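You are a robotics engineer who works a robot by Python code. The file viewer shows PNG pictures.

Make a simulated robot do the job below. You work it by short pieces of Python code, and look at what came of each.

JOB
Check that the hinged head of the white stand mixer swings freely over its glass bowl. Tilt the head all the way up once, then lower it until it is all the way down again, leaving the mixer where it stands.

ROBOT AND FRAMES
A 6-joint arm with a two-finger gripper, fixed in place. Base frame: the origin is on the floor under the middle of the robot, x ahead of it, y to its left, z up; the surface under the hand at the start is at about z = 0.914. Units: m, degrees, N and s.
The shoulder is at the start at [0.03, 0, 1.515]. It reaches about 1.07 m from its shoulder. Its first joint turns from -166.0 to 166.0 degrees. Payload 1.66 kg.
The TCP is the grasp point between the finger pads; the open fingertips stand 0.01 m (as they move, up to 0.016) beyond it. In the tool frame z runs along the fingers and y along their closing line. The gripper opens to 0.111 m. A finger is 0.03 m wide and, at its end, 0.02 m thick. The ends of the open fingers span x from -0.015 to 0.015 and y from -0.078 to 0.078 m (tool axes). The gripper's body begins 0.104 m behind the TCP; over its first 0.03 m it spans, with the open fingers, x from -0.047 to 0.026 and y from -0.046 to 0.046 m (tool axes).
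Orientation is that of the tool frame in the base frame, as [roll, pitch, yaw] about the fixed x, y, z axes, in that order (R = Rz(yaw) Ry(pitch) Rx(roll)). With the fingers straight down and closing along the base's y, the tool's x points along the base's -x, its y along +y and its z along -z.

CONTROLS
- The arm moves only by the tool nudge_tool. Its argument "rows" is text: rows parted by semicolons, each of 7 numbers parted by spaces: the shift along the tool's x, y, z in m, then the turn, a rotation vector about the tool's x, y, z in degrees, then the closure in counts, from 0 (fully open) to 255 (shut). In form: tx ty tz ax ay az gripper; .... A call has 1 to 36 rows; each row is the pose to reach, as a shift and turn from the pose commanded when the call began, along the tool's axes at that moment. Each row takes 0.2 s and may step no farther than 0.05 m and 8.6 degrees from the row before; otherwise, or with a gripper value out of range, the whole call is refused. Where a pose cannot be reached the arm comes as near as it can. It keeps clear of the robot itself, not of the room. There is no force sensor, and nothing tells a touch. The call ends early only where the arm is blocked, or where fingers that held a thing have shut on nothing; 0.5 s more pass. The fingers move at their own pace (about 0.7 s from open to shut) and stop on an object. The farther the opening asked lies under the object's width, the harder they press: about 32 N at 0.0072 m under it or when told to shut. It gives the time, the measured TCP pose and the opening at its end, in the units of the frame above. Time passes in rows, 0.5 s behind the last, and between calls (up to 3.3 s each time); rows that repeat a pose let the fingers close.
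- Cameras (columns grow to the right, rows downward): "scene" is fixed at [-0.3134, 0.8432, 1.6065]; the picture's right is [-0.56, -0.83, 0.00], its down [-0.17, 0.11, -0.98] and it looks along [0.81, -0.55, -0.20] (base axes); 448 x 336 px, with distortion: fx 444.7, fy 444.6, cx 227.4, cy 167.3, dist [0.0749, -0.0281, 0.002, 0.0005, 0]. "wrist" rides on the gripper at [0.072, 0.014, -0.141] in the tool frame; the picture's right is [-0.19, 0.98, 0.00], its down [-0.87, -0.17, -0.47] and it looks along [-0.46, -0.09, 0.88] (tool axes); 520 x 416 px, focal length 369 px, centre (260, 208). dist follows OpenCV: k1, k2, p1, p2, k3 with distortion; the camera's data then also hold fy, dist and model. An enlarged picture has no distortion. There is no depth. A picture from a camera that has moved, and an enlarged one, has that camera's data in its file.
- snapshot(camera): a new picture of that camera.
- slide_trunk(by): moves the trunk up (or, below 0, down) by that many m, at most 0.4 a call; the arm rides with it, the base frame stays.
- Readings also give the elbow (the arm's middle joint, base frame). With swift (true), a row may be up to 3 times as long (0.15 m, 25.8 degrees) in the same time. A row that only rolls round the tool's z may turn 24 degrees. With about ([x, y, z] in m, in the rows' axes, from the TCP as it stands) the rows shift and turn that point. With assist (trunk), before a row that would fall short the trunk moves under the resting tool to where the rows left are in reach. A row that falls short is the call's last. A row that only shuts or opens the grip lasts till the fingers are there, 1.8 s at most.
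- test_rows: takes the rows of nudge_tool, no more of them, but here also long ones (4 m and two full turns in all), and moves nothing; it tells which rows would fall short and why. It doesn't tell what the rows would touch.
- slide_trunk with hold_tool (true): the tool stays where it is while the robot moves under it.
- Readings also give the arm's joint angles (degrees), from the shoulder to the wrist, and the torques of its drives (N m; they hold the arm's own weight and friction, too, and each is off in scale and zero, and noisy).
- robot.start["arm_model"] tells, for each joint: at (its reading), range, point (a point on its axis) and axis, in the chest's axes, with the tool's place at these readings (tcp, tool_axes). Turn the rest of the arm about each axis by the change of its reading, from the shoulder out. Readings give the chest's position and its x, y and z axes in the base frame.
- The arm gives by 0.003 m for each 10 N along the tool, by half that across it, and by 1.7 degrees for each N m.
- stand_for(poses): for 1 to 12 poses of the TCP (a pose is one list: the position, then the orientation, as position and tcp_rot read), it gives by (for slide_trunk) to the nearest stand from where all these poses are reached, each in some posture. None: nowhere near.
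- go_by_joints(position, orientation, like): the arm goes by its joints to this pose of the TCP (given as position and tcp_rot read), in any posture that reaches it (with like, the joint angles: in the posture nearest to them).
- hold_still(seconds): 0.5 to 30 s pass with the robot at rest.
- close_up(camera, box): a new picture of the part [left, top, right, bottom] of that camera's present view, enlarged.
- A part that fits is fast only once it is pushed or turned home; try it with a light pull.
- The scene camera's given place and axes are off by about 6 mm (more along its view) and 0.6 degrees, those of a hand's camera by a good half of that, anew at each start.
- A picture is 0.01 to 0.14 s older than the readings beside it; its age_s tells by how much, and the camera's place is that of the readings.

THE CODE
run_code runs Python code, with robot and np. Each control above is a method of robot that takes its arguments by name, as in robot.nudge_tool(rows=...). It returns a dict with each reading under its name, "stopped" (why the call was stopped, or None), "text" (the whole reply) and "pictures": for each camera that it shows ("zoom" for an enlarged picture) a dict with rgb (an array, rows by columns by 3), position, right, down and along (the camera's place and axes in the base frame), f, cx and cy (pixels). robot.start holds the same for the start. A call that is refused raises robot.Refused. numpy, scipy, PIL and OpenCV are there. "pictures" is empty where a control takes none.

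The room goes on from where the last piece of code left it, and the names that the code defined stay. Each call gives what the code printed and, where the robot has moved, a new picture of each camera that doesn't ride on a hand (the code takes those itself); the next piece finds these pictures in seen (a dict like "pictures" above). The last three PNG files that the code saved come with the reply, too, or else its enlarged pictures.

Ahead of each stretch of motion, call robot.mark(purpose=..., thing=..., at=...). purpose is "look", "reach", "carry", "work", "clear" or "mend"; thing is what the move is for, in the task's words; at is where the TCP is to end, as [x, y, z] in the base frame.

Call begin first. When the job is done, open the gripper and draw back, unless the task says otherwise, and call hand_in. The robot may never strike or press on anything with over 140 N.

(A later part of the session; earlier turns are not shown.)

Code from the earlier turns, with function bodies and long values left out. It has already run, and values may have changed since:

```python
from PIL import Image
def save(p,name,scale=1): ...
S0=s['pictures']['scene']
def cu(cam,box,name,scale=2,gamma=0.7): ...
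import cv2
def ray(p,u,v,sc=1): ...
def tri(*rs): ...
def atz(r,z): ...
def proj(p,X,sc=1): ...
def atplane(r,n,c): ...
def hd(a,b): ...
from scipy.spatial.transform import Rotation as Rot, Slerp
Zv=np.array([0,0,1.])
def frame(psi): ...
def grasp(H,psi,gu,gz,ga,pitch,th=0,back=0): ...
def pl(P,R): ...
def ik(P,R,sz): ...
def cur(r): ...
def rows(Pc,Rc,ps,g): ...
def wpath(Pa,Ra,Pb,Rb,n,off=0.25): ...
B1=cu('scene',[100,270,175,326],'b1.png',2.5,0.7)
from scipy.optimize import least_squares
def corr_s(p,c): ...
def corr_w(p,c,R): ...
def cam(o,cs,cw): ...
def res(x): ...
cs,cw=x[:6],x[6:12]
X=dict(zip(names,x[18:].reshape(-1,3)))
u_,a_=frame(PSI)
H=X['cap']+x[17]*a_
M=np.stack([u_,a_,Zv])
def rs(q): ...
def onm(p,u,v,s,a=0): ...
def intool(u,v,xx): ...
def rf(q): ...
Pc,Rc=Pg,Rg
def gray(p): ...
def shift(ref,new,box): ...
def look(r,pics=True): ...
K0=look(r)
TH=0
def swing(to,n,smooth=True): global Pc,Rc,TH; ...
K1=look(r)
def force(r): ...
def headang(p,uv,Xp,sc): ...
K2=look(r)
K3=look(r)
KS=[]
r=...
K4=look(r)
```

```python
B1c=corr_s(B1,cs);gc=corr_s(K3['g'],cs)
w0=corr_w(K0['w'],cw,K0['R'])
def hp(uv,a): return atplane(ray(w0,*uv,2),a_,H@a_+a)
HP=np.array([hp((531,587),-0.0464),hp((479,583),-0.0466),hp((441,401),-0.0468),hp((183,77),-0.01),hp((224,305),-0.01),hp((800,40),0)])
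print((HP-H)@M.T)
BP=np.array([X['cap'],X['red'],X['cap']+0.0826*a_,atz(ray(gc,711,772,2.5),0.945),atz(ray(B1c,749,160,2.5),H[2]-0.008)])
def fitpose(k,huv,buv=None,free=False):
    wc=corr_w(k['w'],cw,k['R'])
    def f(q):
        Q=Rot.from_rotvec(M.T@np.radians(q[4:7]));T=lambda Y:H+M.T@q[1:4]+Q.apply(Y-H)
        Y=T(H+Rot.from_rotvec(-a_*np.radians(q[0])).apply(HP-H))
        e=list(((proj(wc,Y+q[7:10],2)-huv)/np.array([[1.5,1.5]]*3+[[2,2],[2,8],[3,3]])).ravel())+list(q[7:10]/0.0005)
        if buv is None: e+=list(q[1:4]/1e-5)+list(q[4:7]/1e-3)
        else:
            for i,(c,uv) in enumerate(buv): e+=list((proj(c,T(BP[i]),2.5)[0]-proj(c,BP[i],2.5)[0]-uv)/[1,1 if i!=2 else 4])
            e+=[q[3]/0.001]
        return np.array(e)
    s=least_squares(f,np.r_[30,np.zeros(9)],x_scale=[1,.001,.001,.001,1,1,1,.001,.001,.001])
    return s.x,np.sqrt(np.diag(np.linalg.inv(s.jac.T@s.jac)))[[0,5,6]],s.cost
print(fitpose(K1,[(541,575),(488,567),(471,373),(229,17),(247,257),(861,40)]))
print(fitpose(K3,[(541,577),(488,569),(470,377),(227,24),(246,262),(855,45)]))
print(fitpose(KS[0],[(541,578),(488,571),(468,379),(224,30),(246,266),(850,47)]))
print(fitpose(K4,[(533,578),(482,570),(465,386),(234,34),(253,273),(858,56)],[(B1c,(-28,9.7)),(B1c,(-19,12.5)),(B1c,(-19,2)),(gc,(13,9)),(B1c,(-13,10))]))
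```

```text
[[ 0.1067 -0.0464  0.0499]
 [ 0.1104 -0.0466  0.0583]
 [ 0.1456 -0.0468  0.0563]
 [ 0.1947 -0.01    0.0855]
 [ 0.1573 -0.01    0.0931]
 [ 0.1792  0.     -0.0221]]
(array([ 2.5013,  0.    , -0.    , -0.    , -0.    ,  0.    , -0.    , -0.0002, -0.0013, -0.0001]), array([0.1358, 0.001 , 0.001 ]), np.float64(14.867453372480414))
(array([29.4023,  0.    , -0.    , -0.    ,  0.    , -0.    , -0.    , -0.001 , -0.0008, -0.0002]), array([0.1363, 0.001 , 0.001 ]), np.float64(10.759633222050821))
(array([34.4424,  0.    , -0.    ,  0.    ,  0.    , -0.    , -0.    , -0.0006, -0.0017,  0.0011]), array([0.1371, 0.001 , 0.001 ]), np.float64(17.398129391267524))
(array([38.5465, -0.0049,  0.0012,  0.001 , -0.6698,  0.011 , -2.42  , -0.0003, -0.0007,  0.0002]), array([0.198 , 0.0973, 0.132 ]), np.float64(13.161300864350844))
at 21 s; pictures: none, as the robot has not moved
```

```python
q45=fitpose(K4,[(533,578),(482,570),(465,386),(234,34),(253,273),(858,56)],[(B1c,(-28,9.7)),(B1c,(-19,12.5)),(B1c,(-19,2)),(gc,(13,9)),(B1c,(-13,10))])[0]
def headframe(Hh,Qm,th): # origin, axes (along head, hinge axis, head-up)
    return Hh,Qm@M.T@Rot.from_rotvec([0,-np.radians(th),0]).as_matrix()
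Ho,Fh=headframe(H+M.T@q45[1:4],Rot.from_rotvec(M.T@np.radians(q45[4:7])).as_matrix(),q45[0])
prel=Fh.T@(K4['P']-Ho);Rrel=Fh.T@K4['R'];print('meas rel',prel,'cmd rel',Fh.T@(Pc-Ho))
H2=H-0.0049*u_-0.0015*a_;Q2=Rot.from_euler('z',-2.42,degrees=True).as_matrix()
def pose2(th,off,lead):
    o,F=headframe(H2,Q2,th)
    return o+F@(prel+off),F@Rrel@Rot.from_euler('z',-lead,degrees=True).as_matrix()
OFF=np.array([0.0016,-0.0018,0.0446+0.0045-prel[2]]);LEAD=4.8
Pn,Rn=pose2(38.5,OFF,LEAD);print(OFF,Rc.T@(Pn-Pc),Rot.from_matrix(Rc.T@Rn).as_rotvec(degrees=True))
def wrench(r):
    q=np.radians(r['joint angles']);tau=np.array(r['joint torques']);P,R=cur(r)
    az=-q[0];rad=np.array([np.cos(az),np.sin(az),0]);lat=np.array([-np.sin(az),np.cos(az),0])
    ax6=Rot.from_rotvec(rad*q[4]).apply(lat);l=0.24*R[:,2];gm=np.cross(R[:,2],Zv)*1.42
    A=np.array([np.r_[np.cross(-Zv,P-[0.03,0,0]),-R[2,2]],np.r_[0.3744*(rad*np.cos(q[1])-Zv*np.sin(q[1])),0],np.r_[0.3456*(rad*np.cos(q[3])-Zv*np.sin(q[3])),0],np.r_[np.cross(rad,l),rad@R[:,2]],np.r_[np.cross(ax6,l),0],[0,0,0,1]])
    b=np.array([tau[0],tau[1]+9.2+15*np.sin(q[1]),tau[3]+5.9+5.4*np.sin(q[3]),tau[4]-gm@rad,tau[5]-gm@ax6,tau[6]]);w=1/np.array([.6,.8,.5,.15,.25,.07])
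    s=np.linalg.lstsq(A*w[:,None],b*w,rcond=None)[0]
    return 'F(u,a,z)',(M@s[:3]).round(1),'couple',round(-s[3],2),'about hinge',round(-np.cross(P-H2,s[:3])@a_-s[3],2)
for k in (K0,K1,K2,K3,KS[0],K4): print(wrench(k['r']))
ps=[pose2(38.5,OFF,l) for l in (1.7,1.7,1.7,3.2,LEAD)]
print(robot.test_rows(rows=rows(Pc,Rc,ps+[pose2(t,OFF,LEAD) for t in (45,50,55,60,65)],56))['text'])
```

```text
meas rel [ 0.1192 -0.0089  0.0459] cmd rel [ 0.1196 -0.008   0.0535]
[ 0.0016 -0.0018  0.0032] [-0.0002  0.0061 -0.0062] [ 0.2502  0.3818 -3.0187]
('F(u,a,z)', array([-0.3, -0.1,  0.5]), 'couple', np.float64(0.02), 'about hinge', np.float64(0.1))
('F(u,a,z)', array([-6.5,  1.1, 27.2]), 'couple', np.float64(0.27), 'about hinge', np.float64(3.9))
('F(u,a,z)', array([-10. ,   1.3,  26.4]), 'couple', np.float64(0.33), 'about hinge', np.float64(4.02))
('F(u,a,z)', array([-10.8,   0.6,  21.4]), 'couple', np.float64(0.68), 'about hinge', np.float64(3.52))
('F(u,a,z)', array([-10.5,   1.3,  21.7]), 'couple', np.float64(0.8), 'about hinge', np.float64(3.55))
('F(u,a,z)', array([-8.6,  5.9, 26.4]), 'couple', np.float64(0.99), 'about hinge', np.float64(3.64))
every row is in reach
at 21 s; pictures: scene
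```

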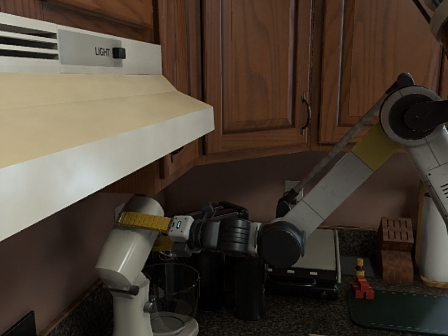

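```python
OFF[1]=0.0;GR=56
ps=[pose2(38.5,OFF,l) for l in (1.7,1.7,3.2,LEAD)]
ps[0]=((Pc+ps[0][0])/2,ps[0][1])
r=robot.nudge_tool(rows=rows(Pc,Rc,ps,GR));Pc,Rc=ps[-1];TH=38.5
K5=look(r);print(wrench(r))
```

```text
t 21.7 open 0.094 q [-40.3, 30.0, 0.0, 140.5, -61.9, 9.8, -72.5] tau [-7.0, -19.77, -0.06, -15.39, -3.12, -4.04, -1.72] None
 err tool mm [-2.2  7.1  0.6] deg [-0.19 -0.1   3.45]
 cap mm (-2.0, 2.02, 0.99) knob mm (-1.27, 2.89, 0.97)
g2.png {'f': 936.4, 'cx': 350.5, 'cy': -18.0} (333, 448, 3)
('F(u,a,z)', array([-7.4,  3.1, 21.4]), 'couple', np.float64(1.82), 'about hinge', np.float64(4.07))
at 22 s; pictures: scene, w.png, b1.png, g2.png
```

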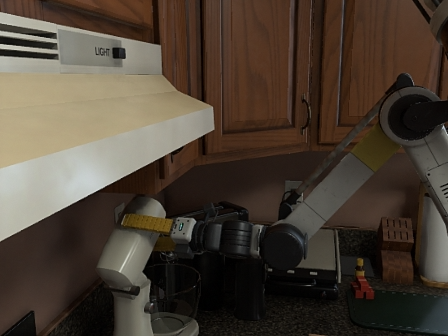

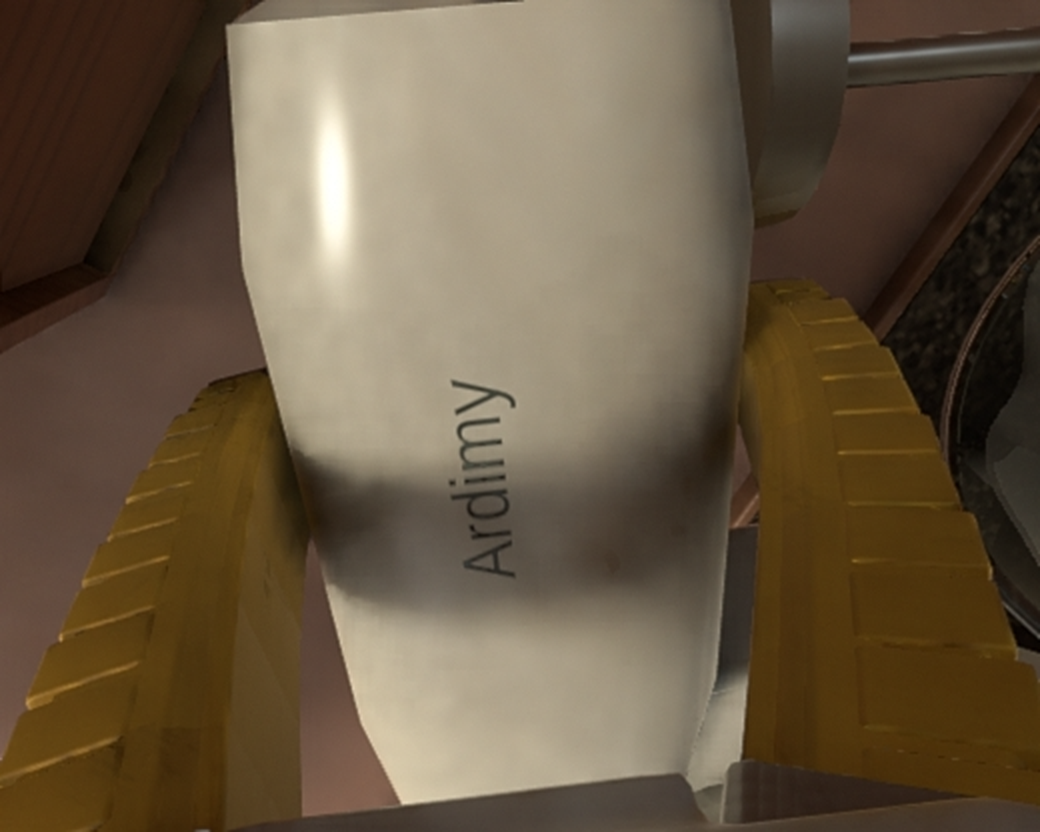

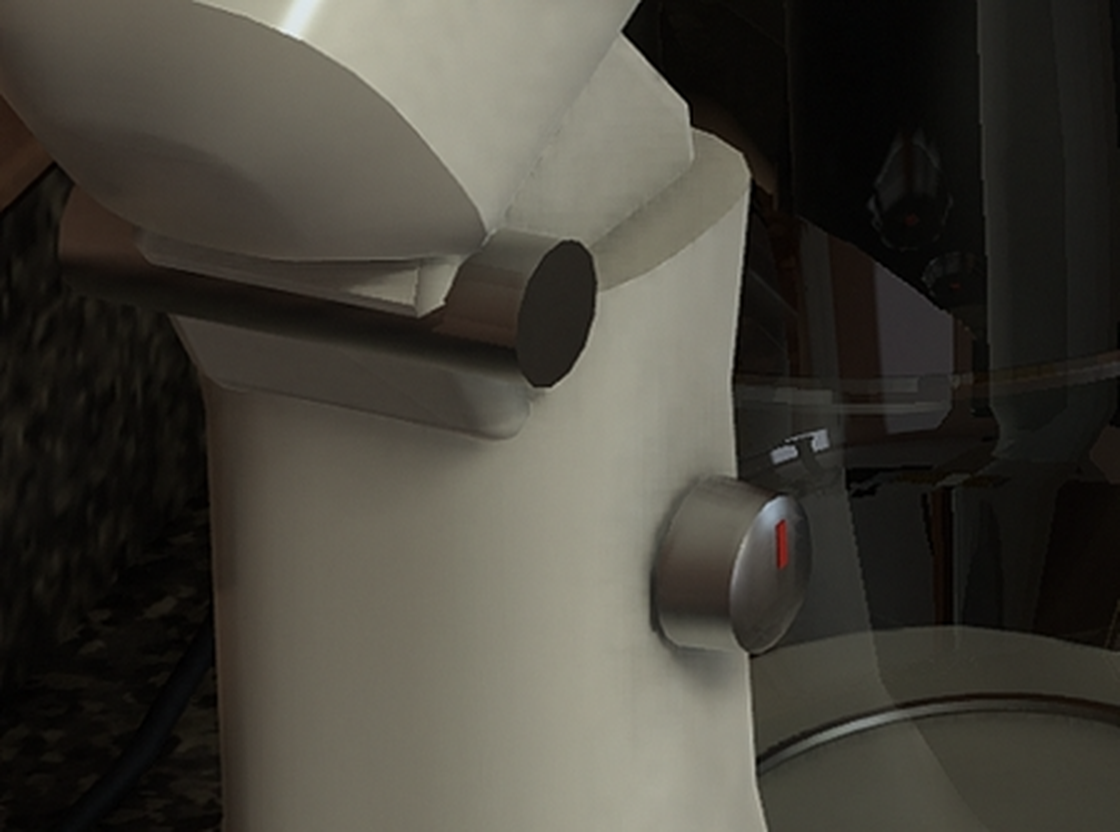

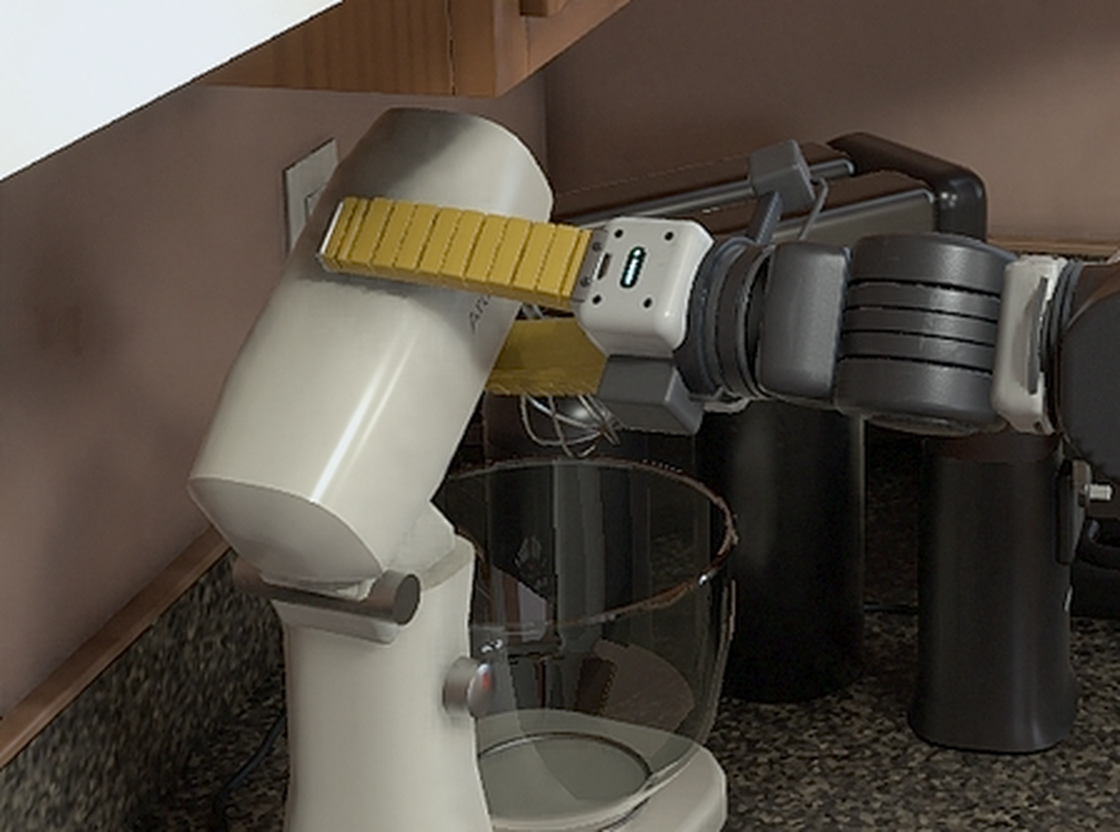

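```python
q5=fitpose(K5,[(515,576),(463,567),(450,383),(227,25),(243,268),(847,66)],[(B1c,(-13,13.1)),(B1c,(-8,19)),(B1c,(-5,4)),(gc,(14.5,14)),(B1c,(0.5,16))]);print(q5)
def crop(k,dx,dy):
    a=(255*(k['b']['rgb']/255.)**0.7).astype(np.uint8)
    T=np.float32([[5,0,-5*(140+dx/2.5)],[0,5,-5*(0+dy/2.5)]]);return cv2.warpAffine(a,T,(800,700),flags=cv2.INTER_CUBIC)
Image.fromarray(np.vstack([np.hstack([crop(K3,0,0),crop(KS[0],0,0)]),np.hstack([crop(K4,-28,10),crop(K5,-13,13)])])).save('cmp.png')
```

```text
(array([38.2263, -0.0036, -0.0005,  0.0005, -0.137 ,  0.3466, -2.5357, -0.0006, -0.0014, -0.0003]), array([0.1992, 0.0972, 0.1322]), np.float64(24.137503761921984))
at 22 s; pictures: cmp.png
```

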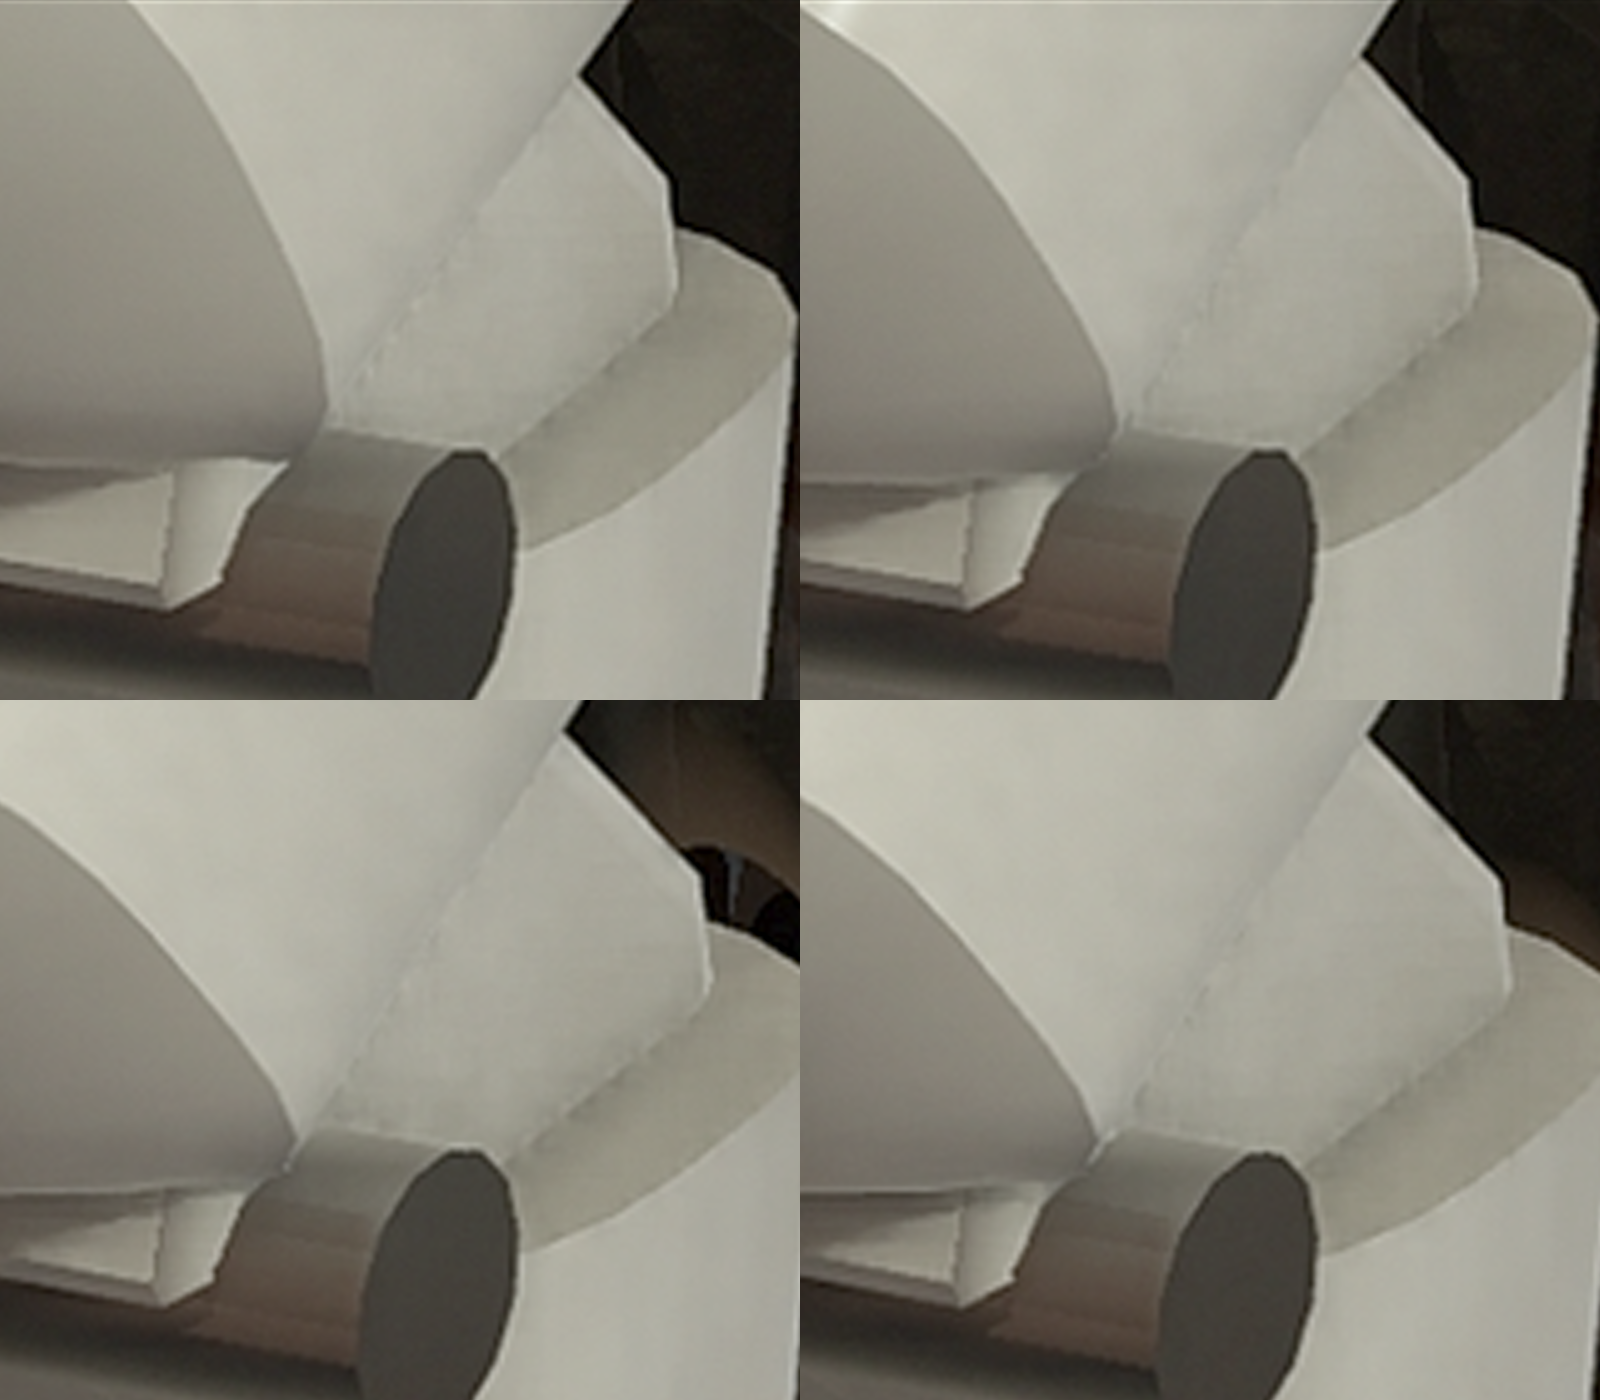

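```python
ps=[]
for s in (0.5,1):
    P,R=pose2(38.5,OFF,LEAD+3.5*s);ps.append((P+s*(0.0013*u_-0.0007*a_),R))
r=robot.nudge_tool(rows=rows(Pc,Rc,ps,GR));Pc,Rc=ps[-1]
K6=look(r);print(wrench(r))
for nm,box in dict(rear=(185,455,300,520),whisk=(520,410,600,460),nose=(380,100,470,140),base=(680,740,745,800)).items(): print(nm,shift(K5['g'],K6['g'],box))
```

```text
t 22.3 open 0.0956 q [-40.2, 30.0, 0.0, 140.6, -61.0, 9.6, -76.5] tau [-4.78, -19.79, 0.25, -14.95, -3.83, -3.3, -2.11] None
 err tool mm [-1.7  4.2  0.6] deg [-0.05 -0.16  3.93]
 cap mm (-1.96, 2.04, 0.99) knob mm (-1.22, 2.88, 0.97)
g2.png {'f': 936.4, 'cx': 350.5, 'cy': -18.0} (333, 448, 3)
('F(u,a,z)', array([-4.2,  2.3, 21.2]), 'couple', np.float64(2.27), 'about hinge', np.float64(4.14))
rear (0.09, -0.07, 1.0)
whisk (-0.03, 0.02, 0.98)
nose (0.05, 0.01, 1.0)
base (-0.02, 0.08, 1.0)
at 22 s; pictures: scene, w.png, b1.png, g2.png
```

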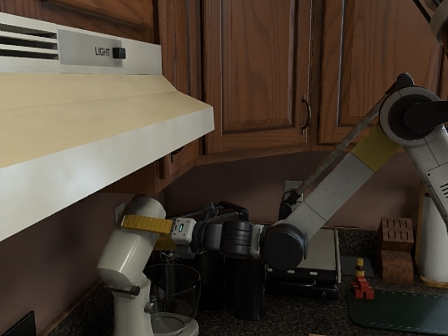

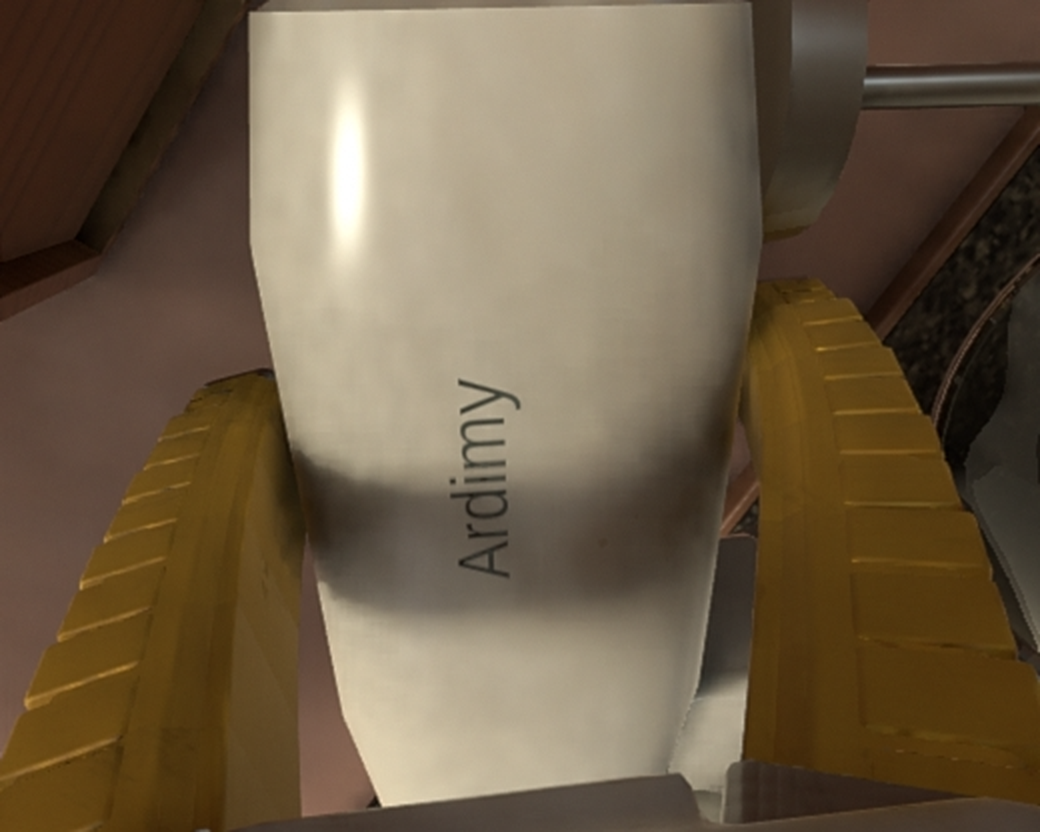

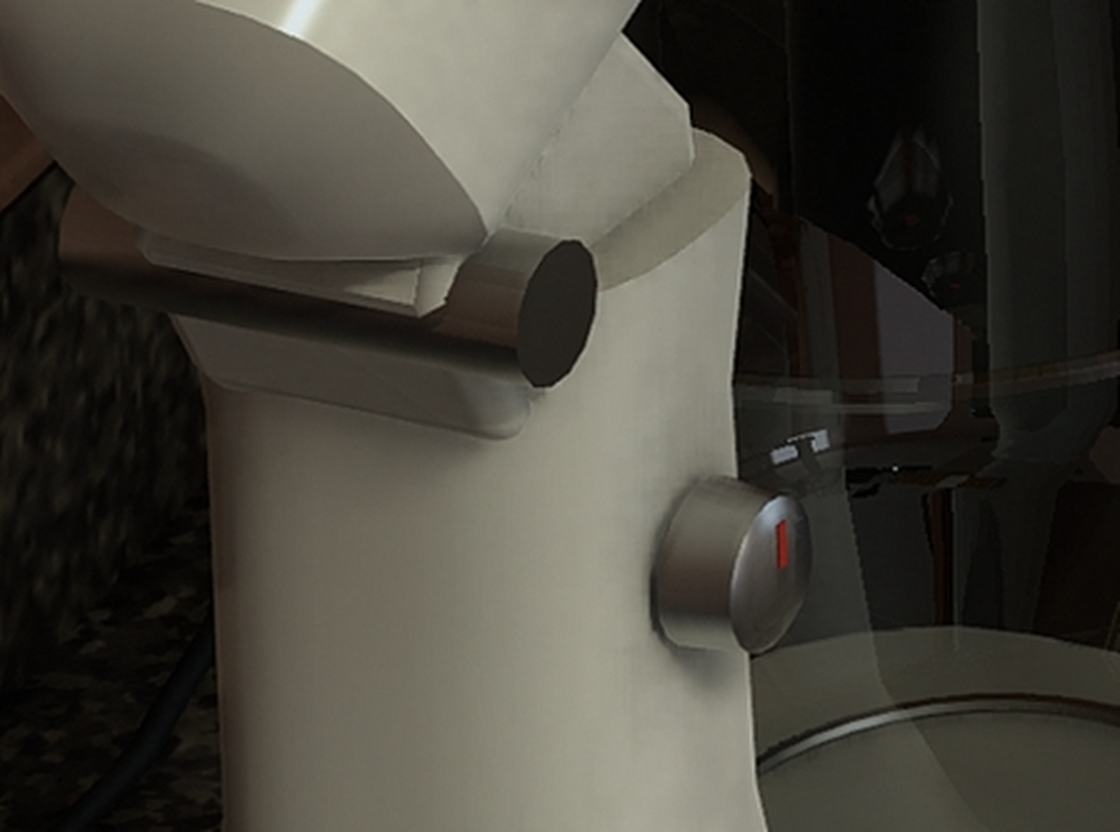

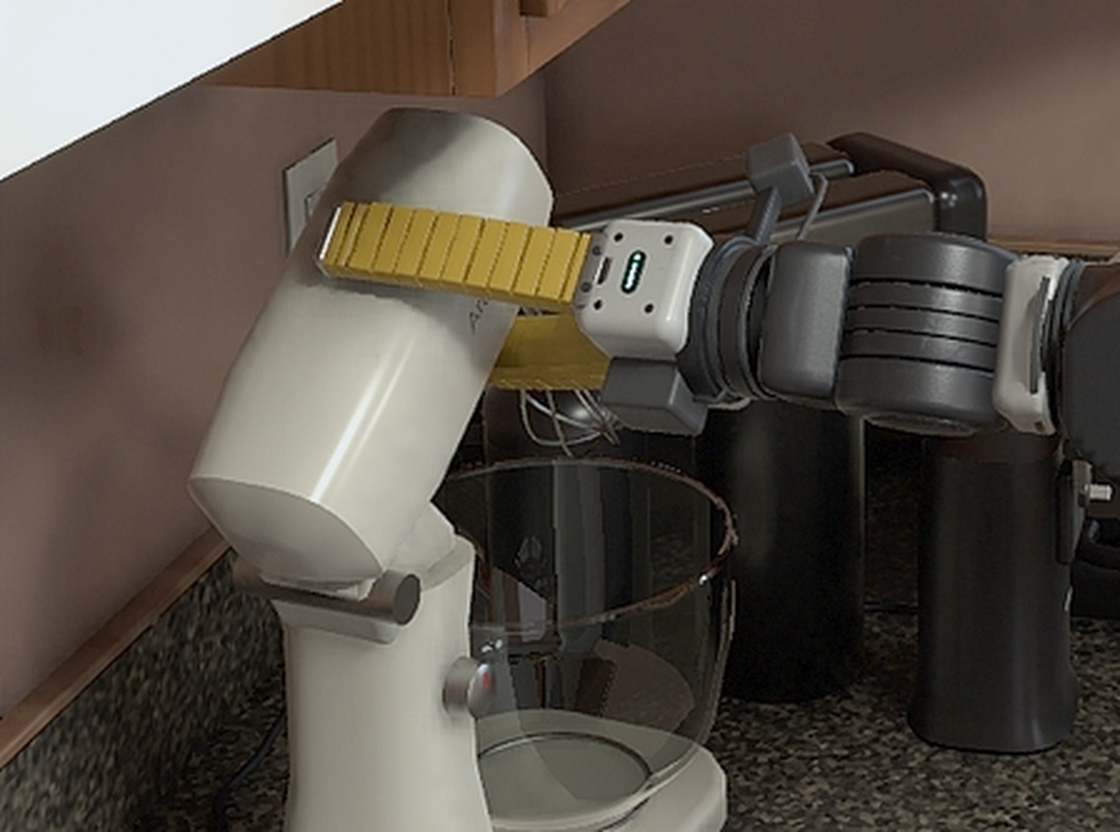

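```python
ps=[(Pc+0.0025*Zv-0.001*u_-0.0004*a_,Rc)]
r=robot.nudge_tool(rows=rows(Pc,Rc,ps,GR));Pc,Rc=ps[-1]
K7=look(r);print(wrench(r))
for nm,box in dict(rear=(185,455,300,520),whisk=(520,410,600,460),nose=(380,100,470,140),base=(680,740,745,800)).items(): print(nm,shift(K5['g'],K7['g'],box))
```

```text
t 22.9 open 0.0956 q [-40.3, 29.8, 0.0, 140.5, -61.5, 9.6, -76.3] tau [-4.64, -21.0, -0.06, -16.43, -3.9, -4.39, -2.0] None
 err tool mm [-4.   6.1  1.1] deg [-0.07 -0.22  3.82]
 cap mm (-2.36, 2.22, 0.99) knob mm (-1.47, 2.92, 0.97)
g2.png {'f': 936.4, 'cx': 350.5, 'cy': -18.0} (333, 448, 3)
('F(u,a,z)', array([-4.4,  2.1, 29.1]), 'couple', np.float64(2.14), 'about hinge', np.float64(4.55))
rear (-0.51, 0.2, 1.0)
whisk (-0.11, -0.1, 0.99)
nose (-0.17, -0.05, 1.0)
base (0.06, -0.21, 1.0)
at 23 s; pictures: scene, w.png, b1.png, g2.png
```

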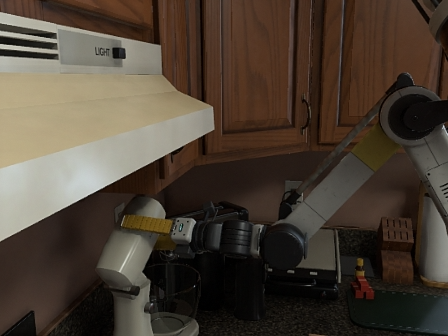

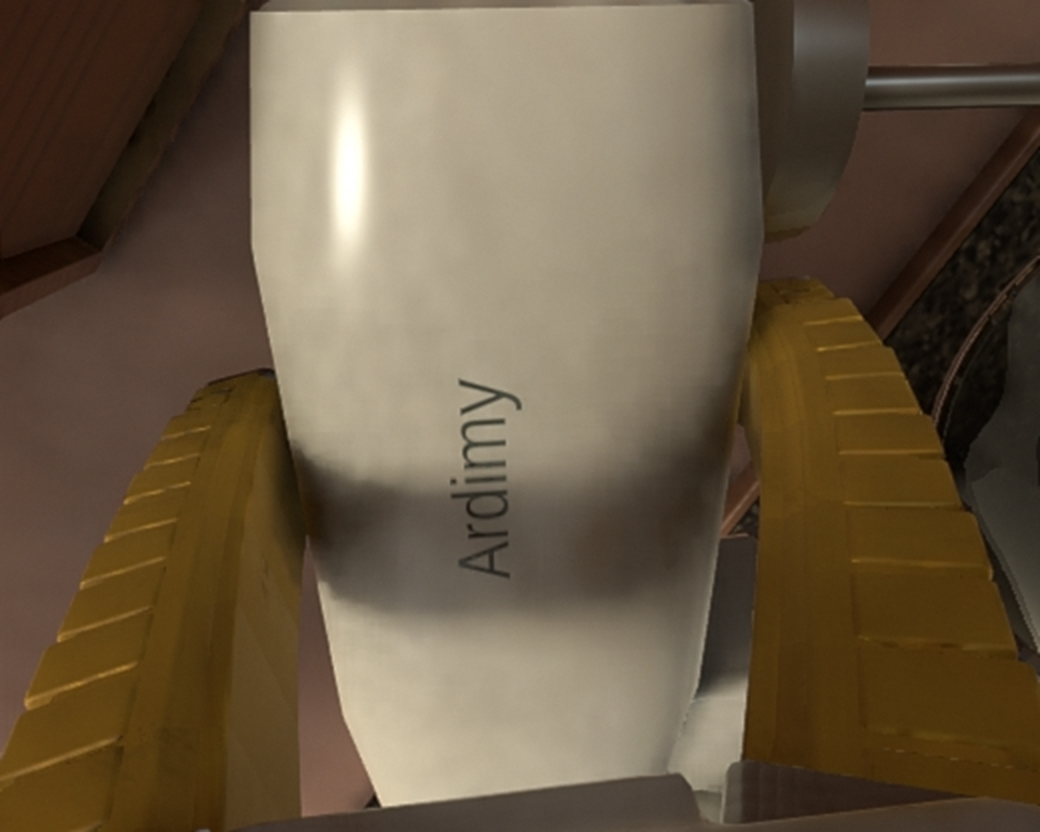

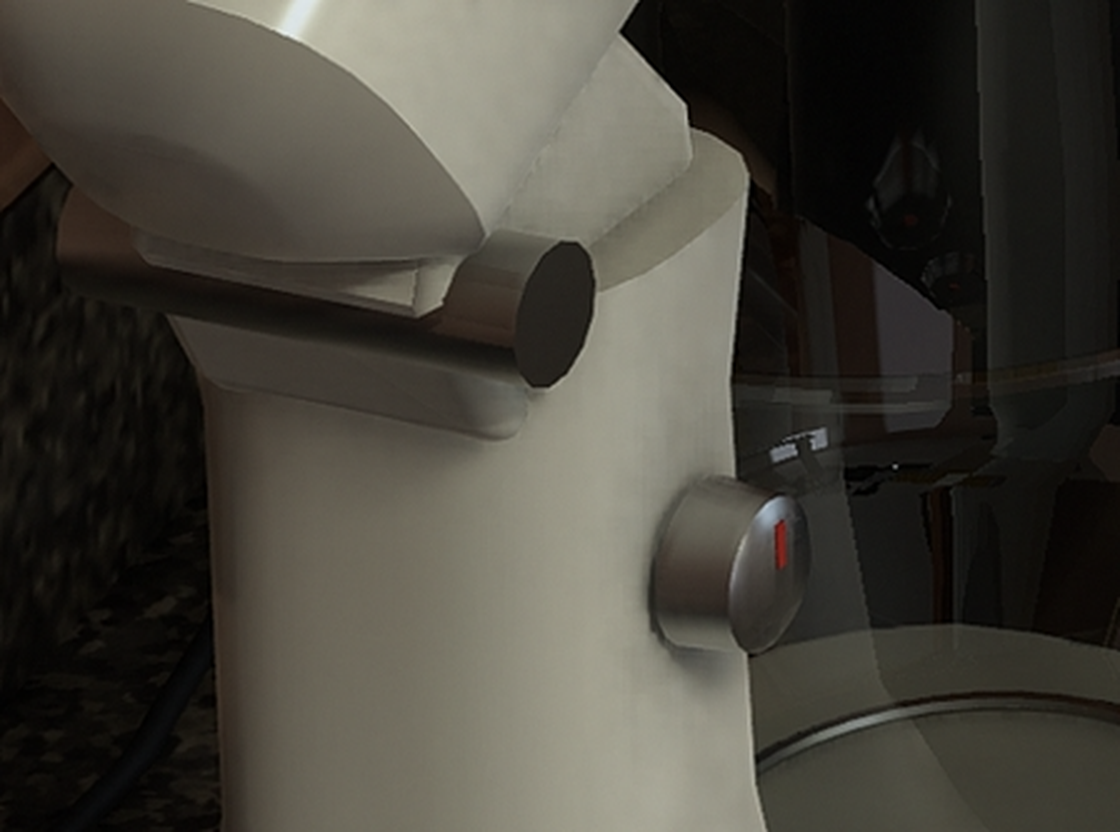

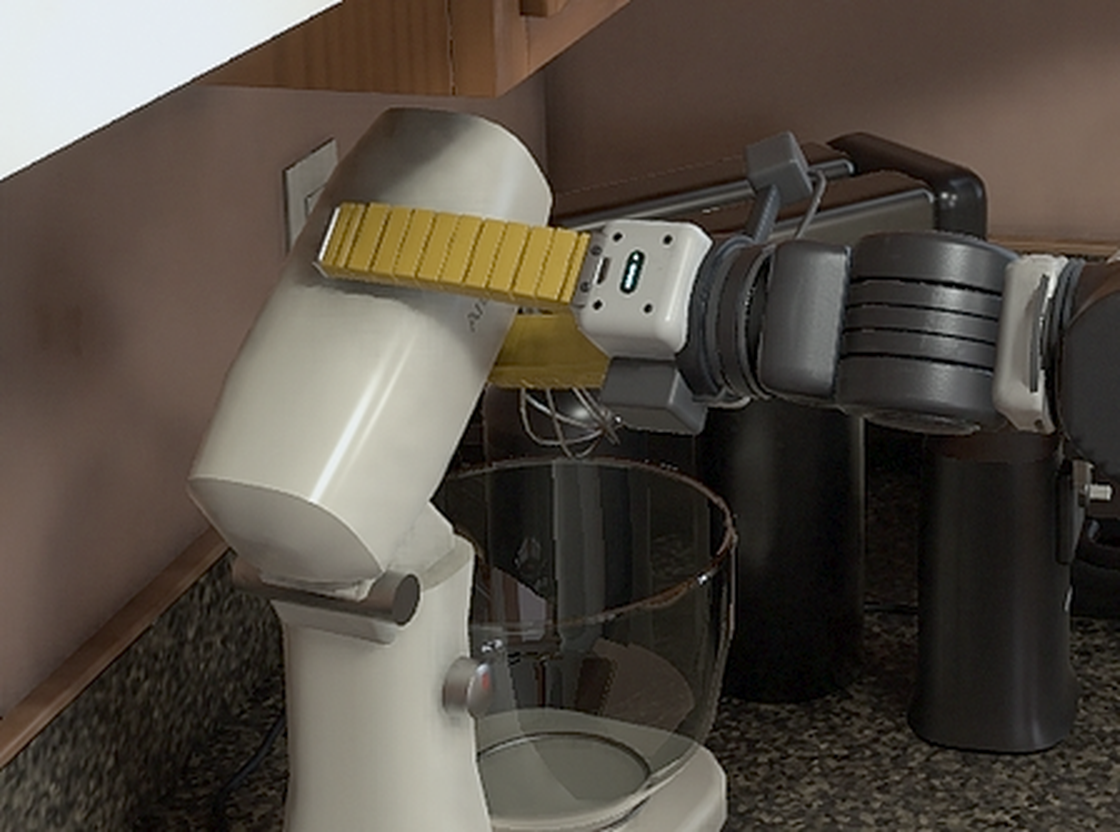

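```python
H2=H-0.0045*u_-0.0011*a_;Q2=Rot.from_euler('z',-2.5,degrees=True).as_matrix()
o,F=headframe(H2,Q2,38.3);pm=F.T@(K6['P']-o);pc=F.T@(Pc-o);print(pm,pc)
off0=pc-prel;off1=np.array([pm[0],pm[1],0.0442])-prel
n=20;ps=[]
for i in range(1,n+1):
    s=i/n;e=0.35*s+0.65*s*s*(3-2*s);k=min(1,i/4)
    ps.append(pose2(38.3+(-1.0-38.3)*e,off0*(1-k)+off1*k,(LEAD+3.5)*(1-k)-4.9*k))
print(M@(ps[-1][0]-H),pl(*ps[-1]))
t=robot.test_rows(rows=rows(Pc,Rc,ps,GR))['text'];print(t)
assert 'every row' in t
robot.mark(purpose='work',thing='lower the mixer head all the way down',at=[float(v) for v in ps[-1][0]])
r=robot.nudge_tool(rows=rows(Pc,Rc,ps,GR));Pc,Rc=ps[-1];TH=-1
K8=look(r);print(wrench(r))
```

```text
[ 0.1206 -0.0098  0.0444] [ 0.1222 -0.0104  0.0515]
[ 0.1164 -0.0162  0.0421] [0.6601495135652413, 0.4137587520324832, 1.1846426620900445, -95.13403709241715, 1.0966618825345356, -54.98972063218574]
every row is in reach
t 27.4 open 0.0911 q [-32.6, 38.6, 0.0, 150.4, 25.8, 5.3, -114.8] tau [-1.21, -16.54, 0.45, -7.55, 0.1, 0.23, -0.19] None
 err tool mm [-0.3 -3.3 -1.6] deg [ 0.44  0.22 -0.08]
 cap mm (-2.0, 2.01, 0.99) knob mm (-1.29, 2.85, 0.96)
g2.png {'f': 936.4, 'cx': 350.5, 'cy': -18.0} (333, 448, 3)
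('F(u,a,z)', array([-1.6,  0.8, -6.4]), 'couple', np.float64(0.14), 'about hinge', np.float64(-0.55))
at 27 s; pictures: scene, w.png, b1.png, g2.png
```

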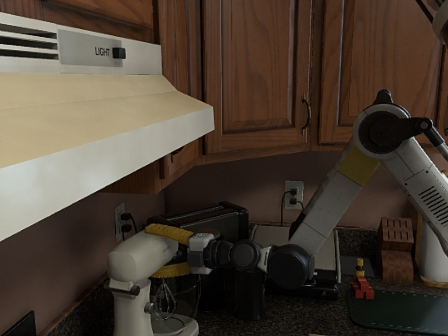

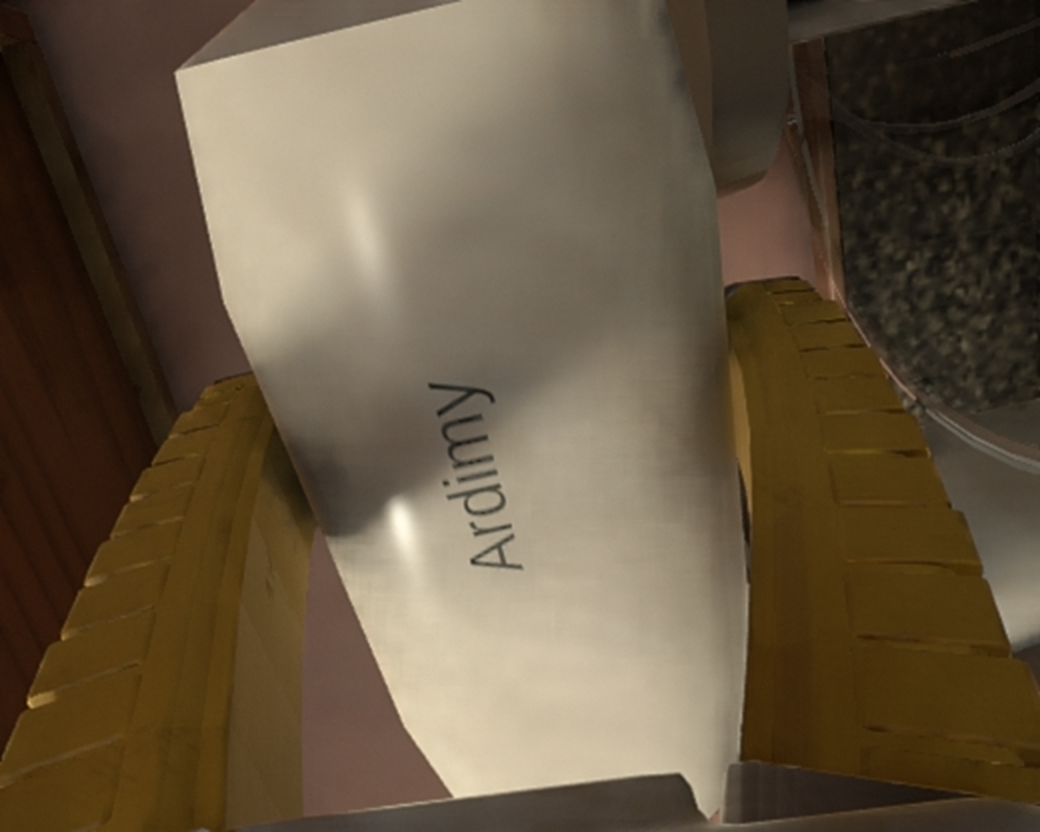

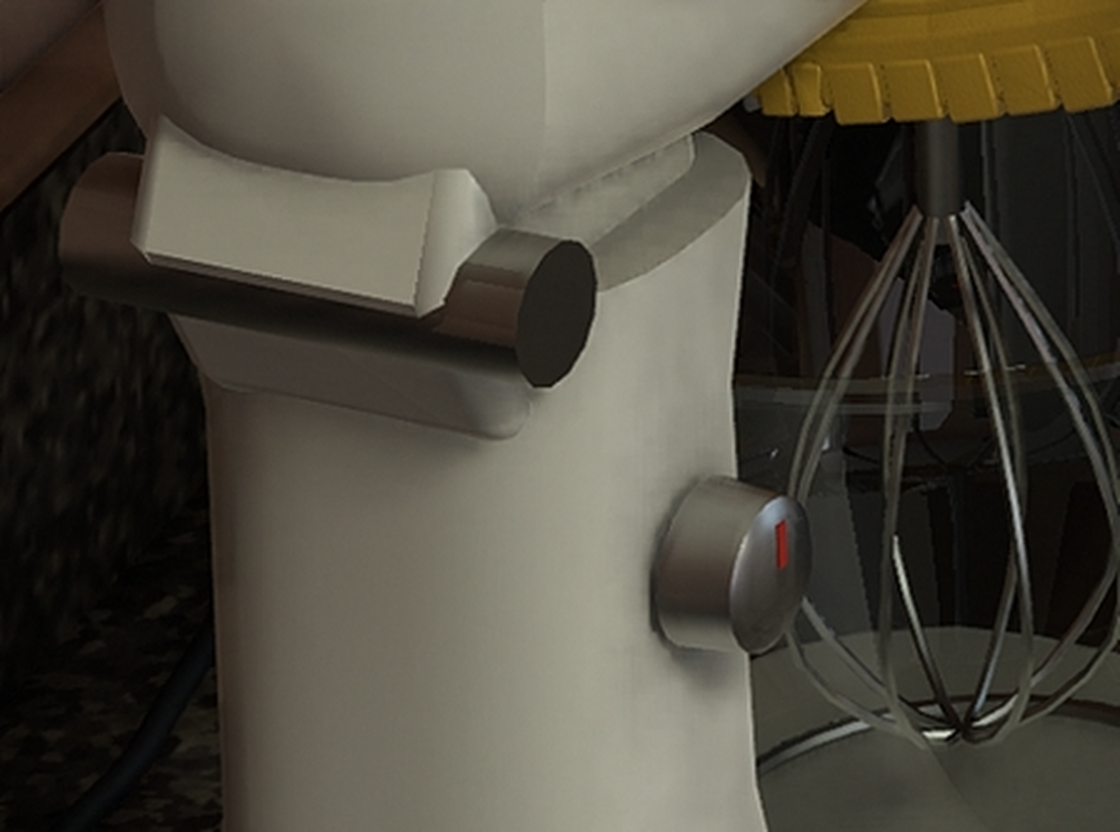

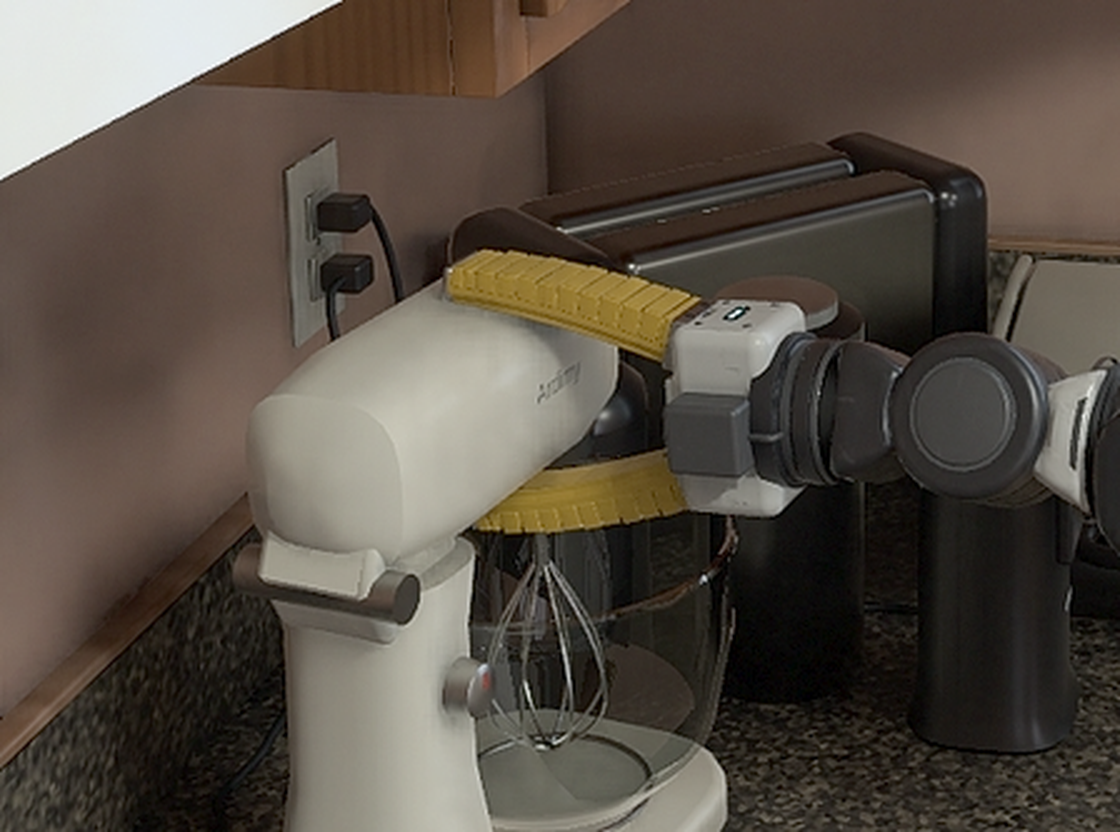

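```python
for nm,box in dict(shaft=(850,165,970,260),tip=(860,660,1000,740),ring=(760,690,830,750),plate=(930,600,1110,650),red=(770,490,810,560)).items(): print(nm,shift(B1,K8['b'],box))
Xs=H2+Q2@(X['shaft']-H);print(proj(B1c,Xs,2.5)-proj(B1c,X['shaft'],2.5),1030/B1['f']/2.5)
gm=lambda p:(255*(p['rgb']/255.)**0.6).astype(np.uint8)
Image.fromarray(np.hstack([gm(B1)[20:320,250:430],gm(K8['b'])[26:326,266:446]])).resize((1260,1050),Image.LANCZOS).save('cmp.png')
```

```text
shaft (6.06, 1.82, 0.88)
tip (6.07, 2.18, 0.8)
ring (6.6, 2.31, 0.96)
plate (-102.24, -43.55, 0.75)
red (-0.74, 2.83, 0.98)
[[32.6564 18.5044]] 0.153874883286648
at 27 s; pictures: cmp.png
```

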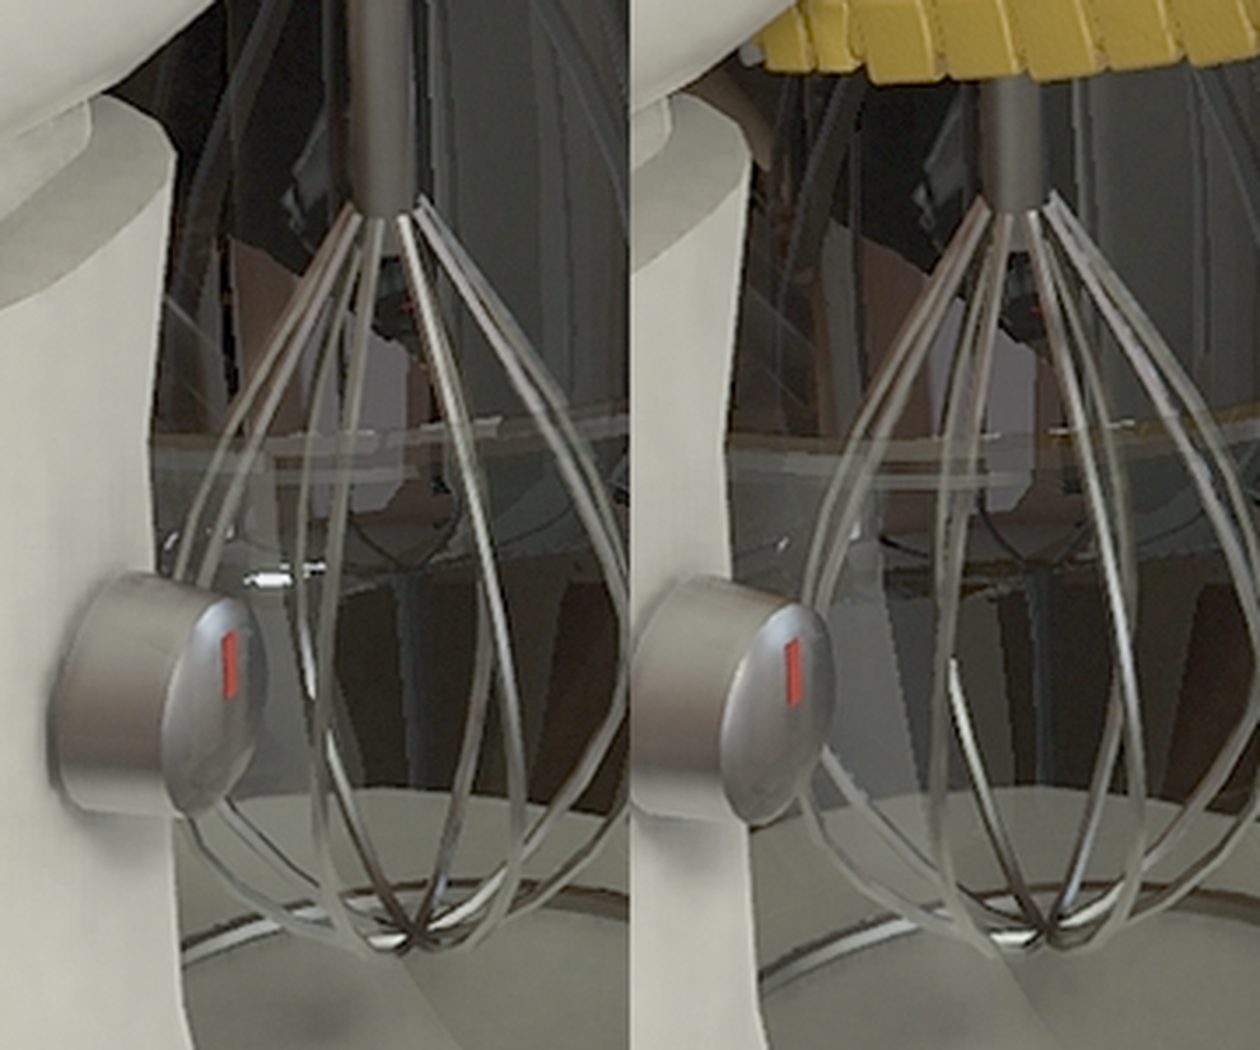

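```python
Pa=Pc-0.003*Rc[:,1];n=9;ps=[]
for i in range(1,n+1):
    s=i/n;e=s*s*(3-2*s);ps.append((Pa-0.15*e*Rc[:,2]+0.012*e*e*Zv,Rc))
t=robot.test_rows(rows=rows(Pc,Rc,ps,0))['text'];print(t,ik(*ps[-1],1.216));assert 'every row' in t
robot.mark(purpose='clear',thing='head of the white stand mixer',at=[float(v) for v in ps[-1][0]])
r=robot.nudge_tool(rows='0 0 0 0 0 0 0; '+rows(Pc,Rc,ps,0));Pc,Rc=ps[-1];print(r['text'])
K9=look(r)
for nm,box in dict(shaft=(890,180,1010,275),tip=(900,675,1040,755),ring=(790,700,870,765),red=(760,505,805,580)).items(): print(nm,shift(K8['b'],K9['b'],box))
S9=robot.snapshot(camera='scene')['pictures']['scene']
Image.fromarray(np.vstack([gm(S0)[170:],gm(S9)[170:]])).resize((1344,996),Image.LANCZOS).save('cmp.png');save(K9['w'],'w2.png',2)
```

```text
every row is in reach [ -31.4   22.4  161.    36.     6.4 -125.1]
t: 30.4
position: [0.5385, 0.3287, 1.2135]
tcp_rot: [-95.2, 1.0, -54.7]
opening: 0.1106
joint angles: [-31.1, 22.2, 0.0, 160.6, 39.2, 6.7, -128.5]
joint torques: [0.55, -12.55, 0.24, -5.9, 0.17, -0.97, 0.02]
elbow: [0.1505, 0.069, 1.5615]
joints allow a turn about the tool's z of: [300.0, -50.0]
trunk travel left (down, up): [-0.212, 0.378]
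chest position: [0.0008, -0.0002, 1.2161]
chest axes: [[1.0, 0.0, 0.0], [0.0, 1.0, 0.0], [0.0, 0.0, 1.0]]
t 30.4 open 0.1106 q [-31.1, 22.2, 0.0, 160.6, 39.2, 6.7, -128.5] tau [0.55, -12.55, 0.24, -5.9, 0.17, -0.97, 0.02] None
 err tool mm [-0.4 -0.5  0.7] deg [-0.07 -0.28 -0.12]
 cap mm (-1.99, 2.01, 0.99) knob mm (-1.29, 2.88, 0.97)
g2.png {'f': 936.4, 'cx': 350.5, 'cy': -18.0} (333, 448, 3)
shaft (-0.06, 0.52, 0.89)
tip (-0.08, 0.43, 0.92)
ring (-0.09, 0.02, 0.97)
red (-0.01, 0.03, 1.0)
at 30 s; pictures: scene, g2.png, cmp.png, w2.png
```

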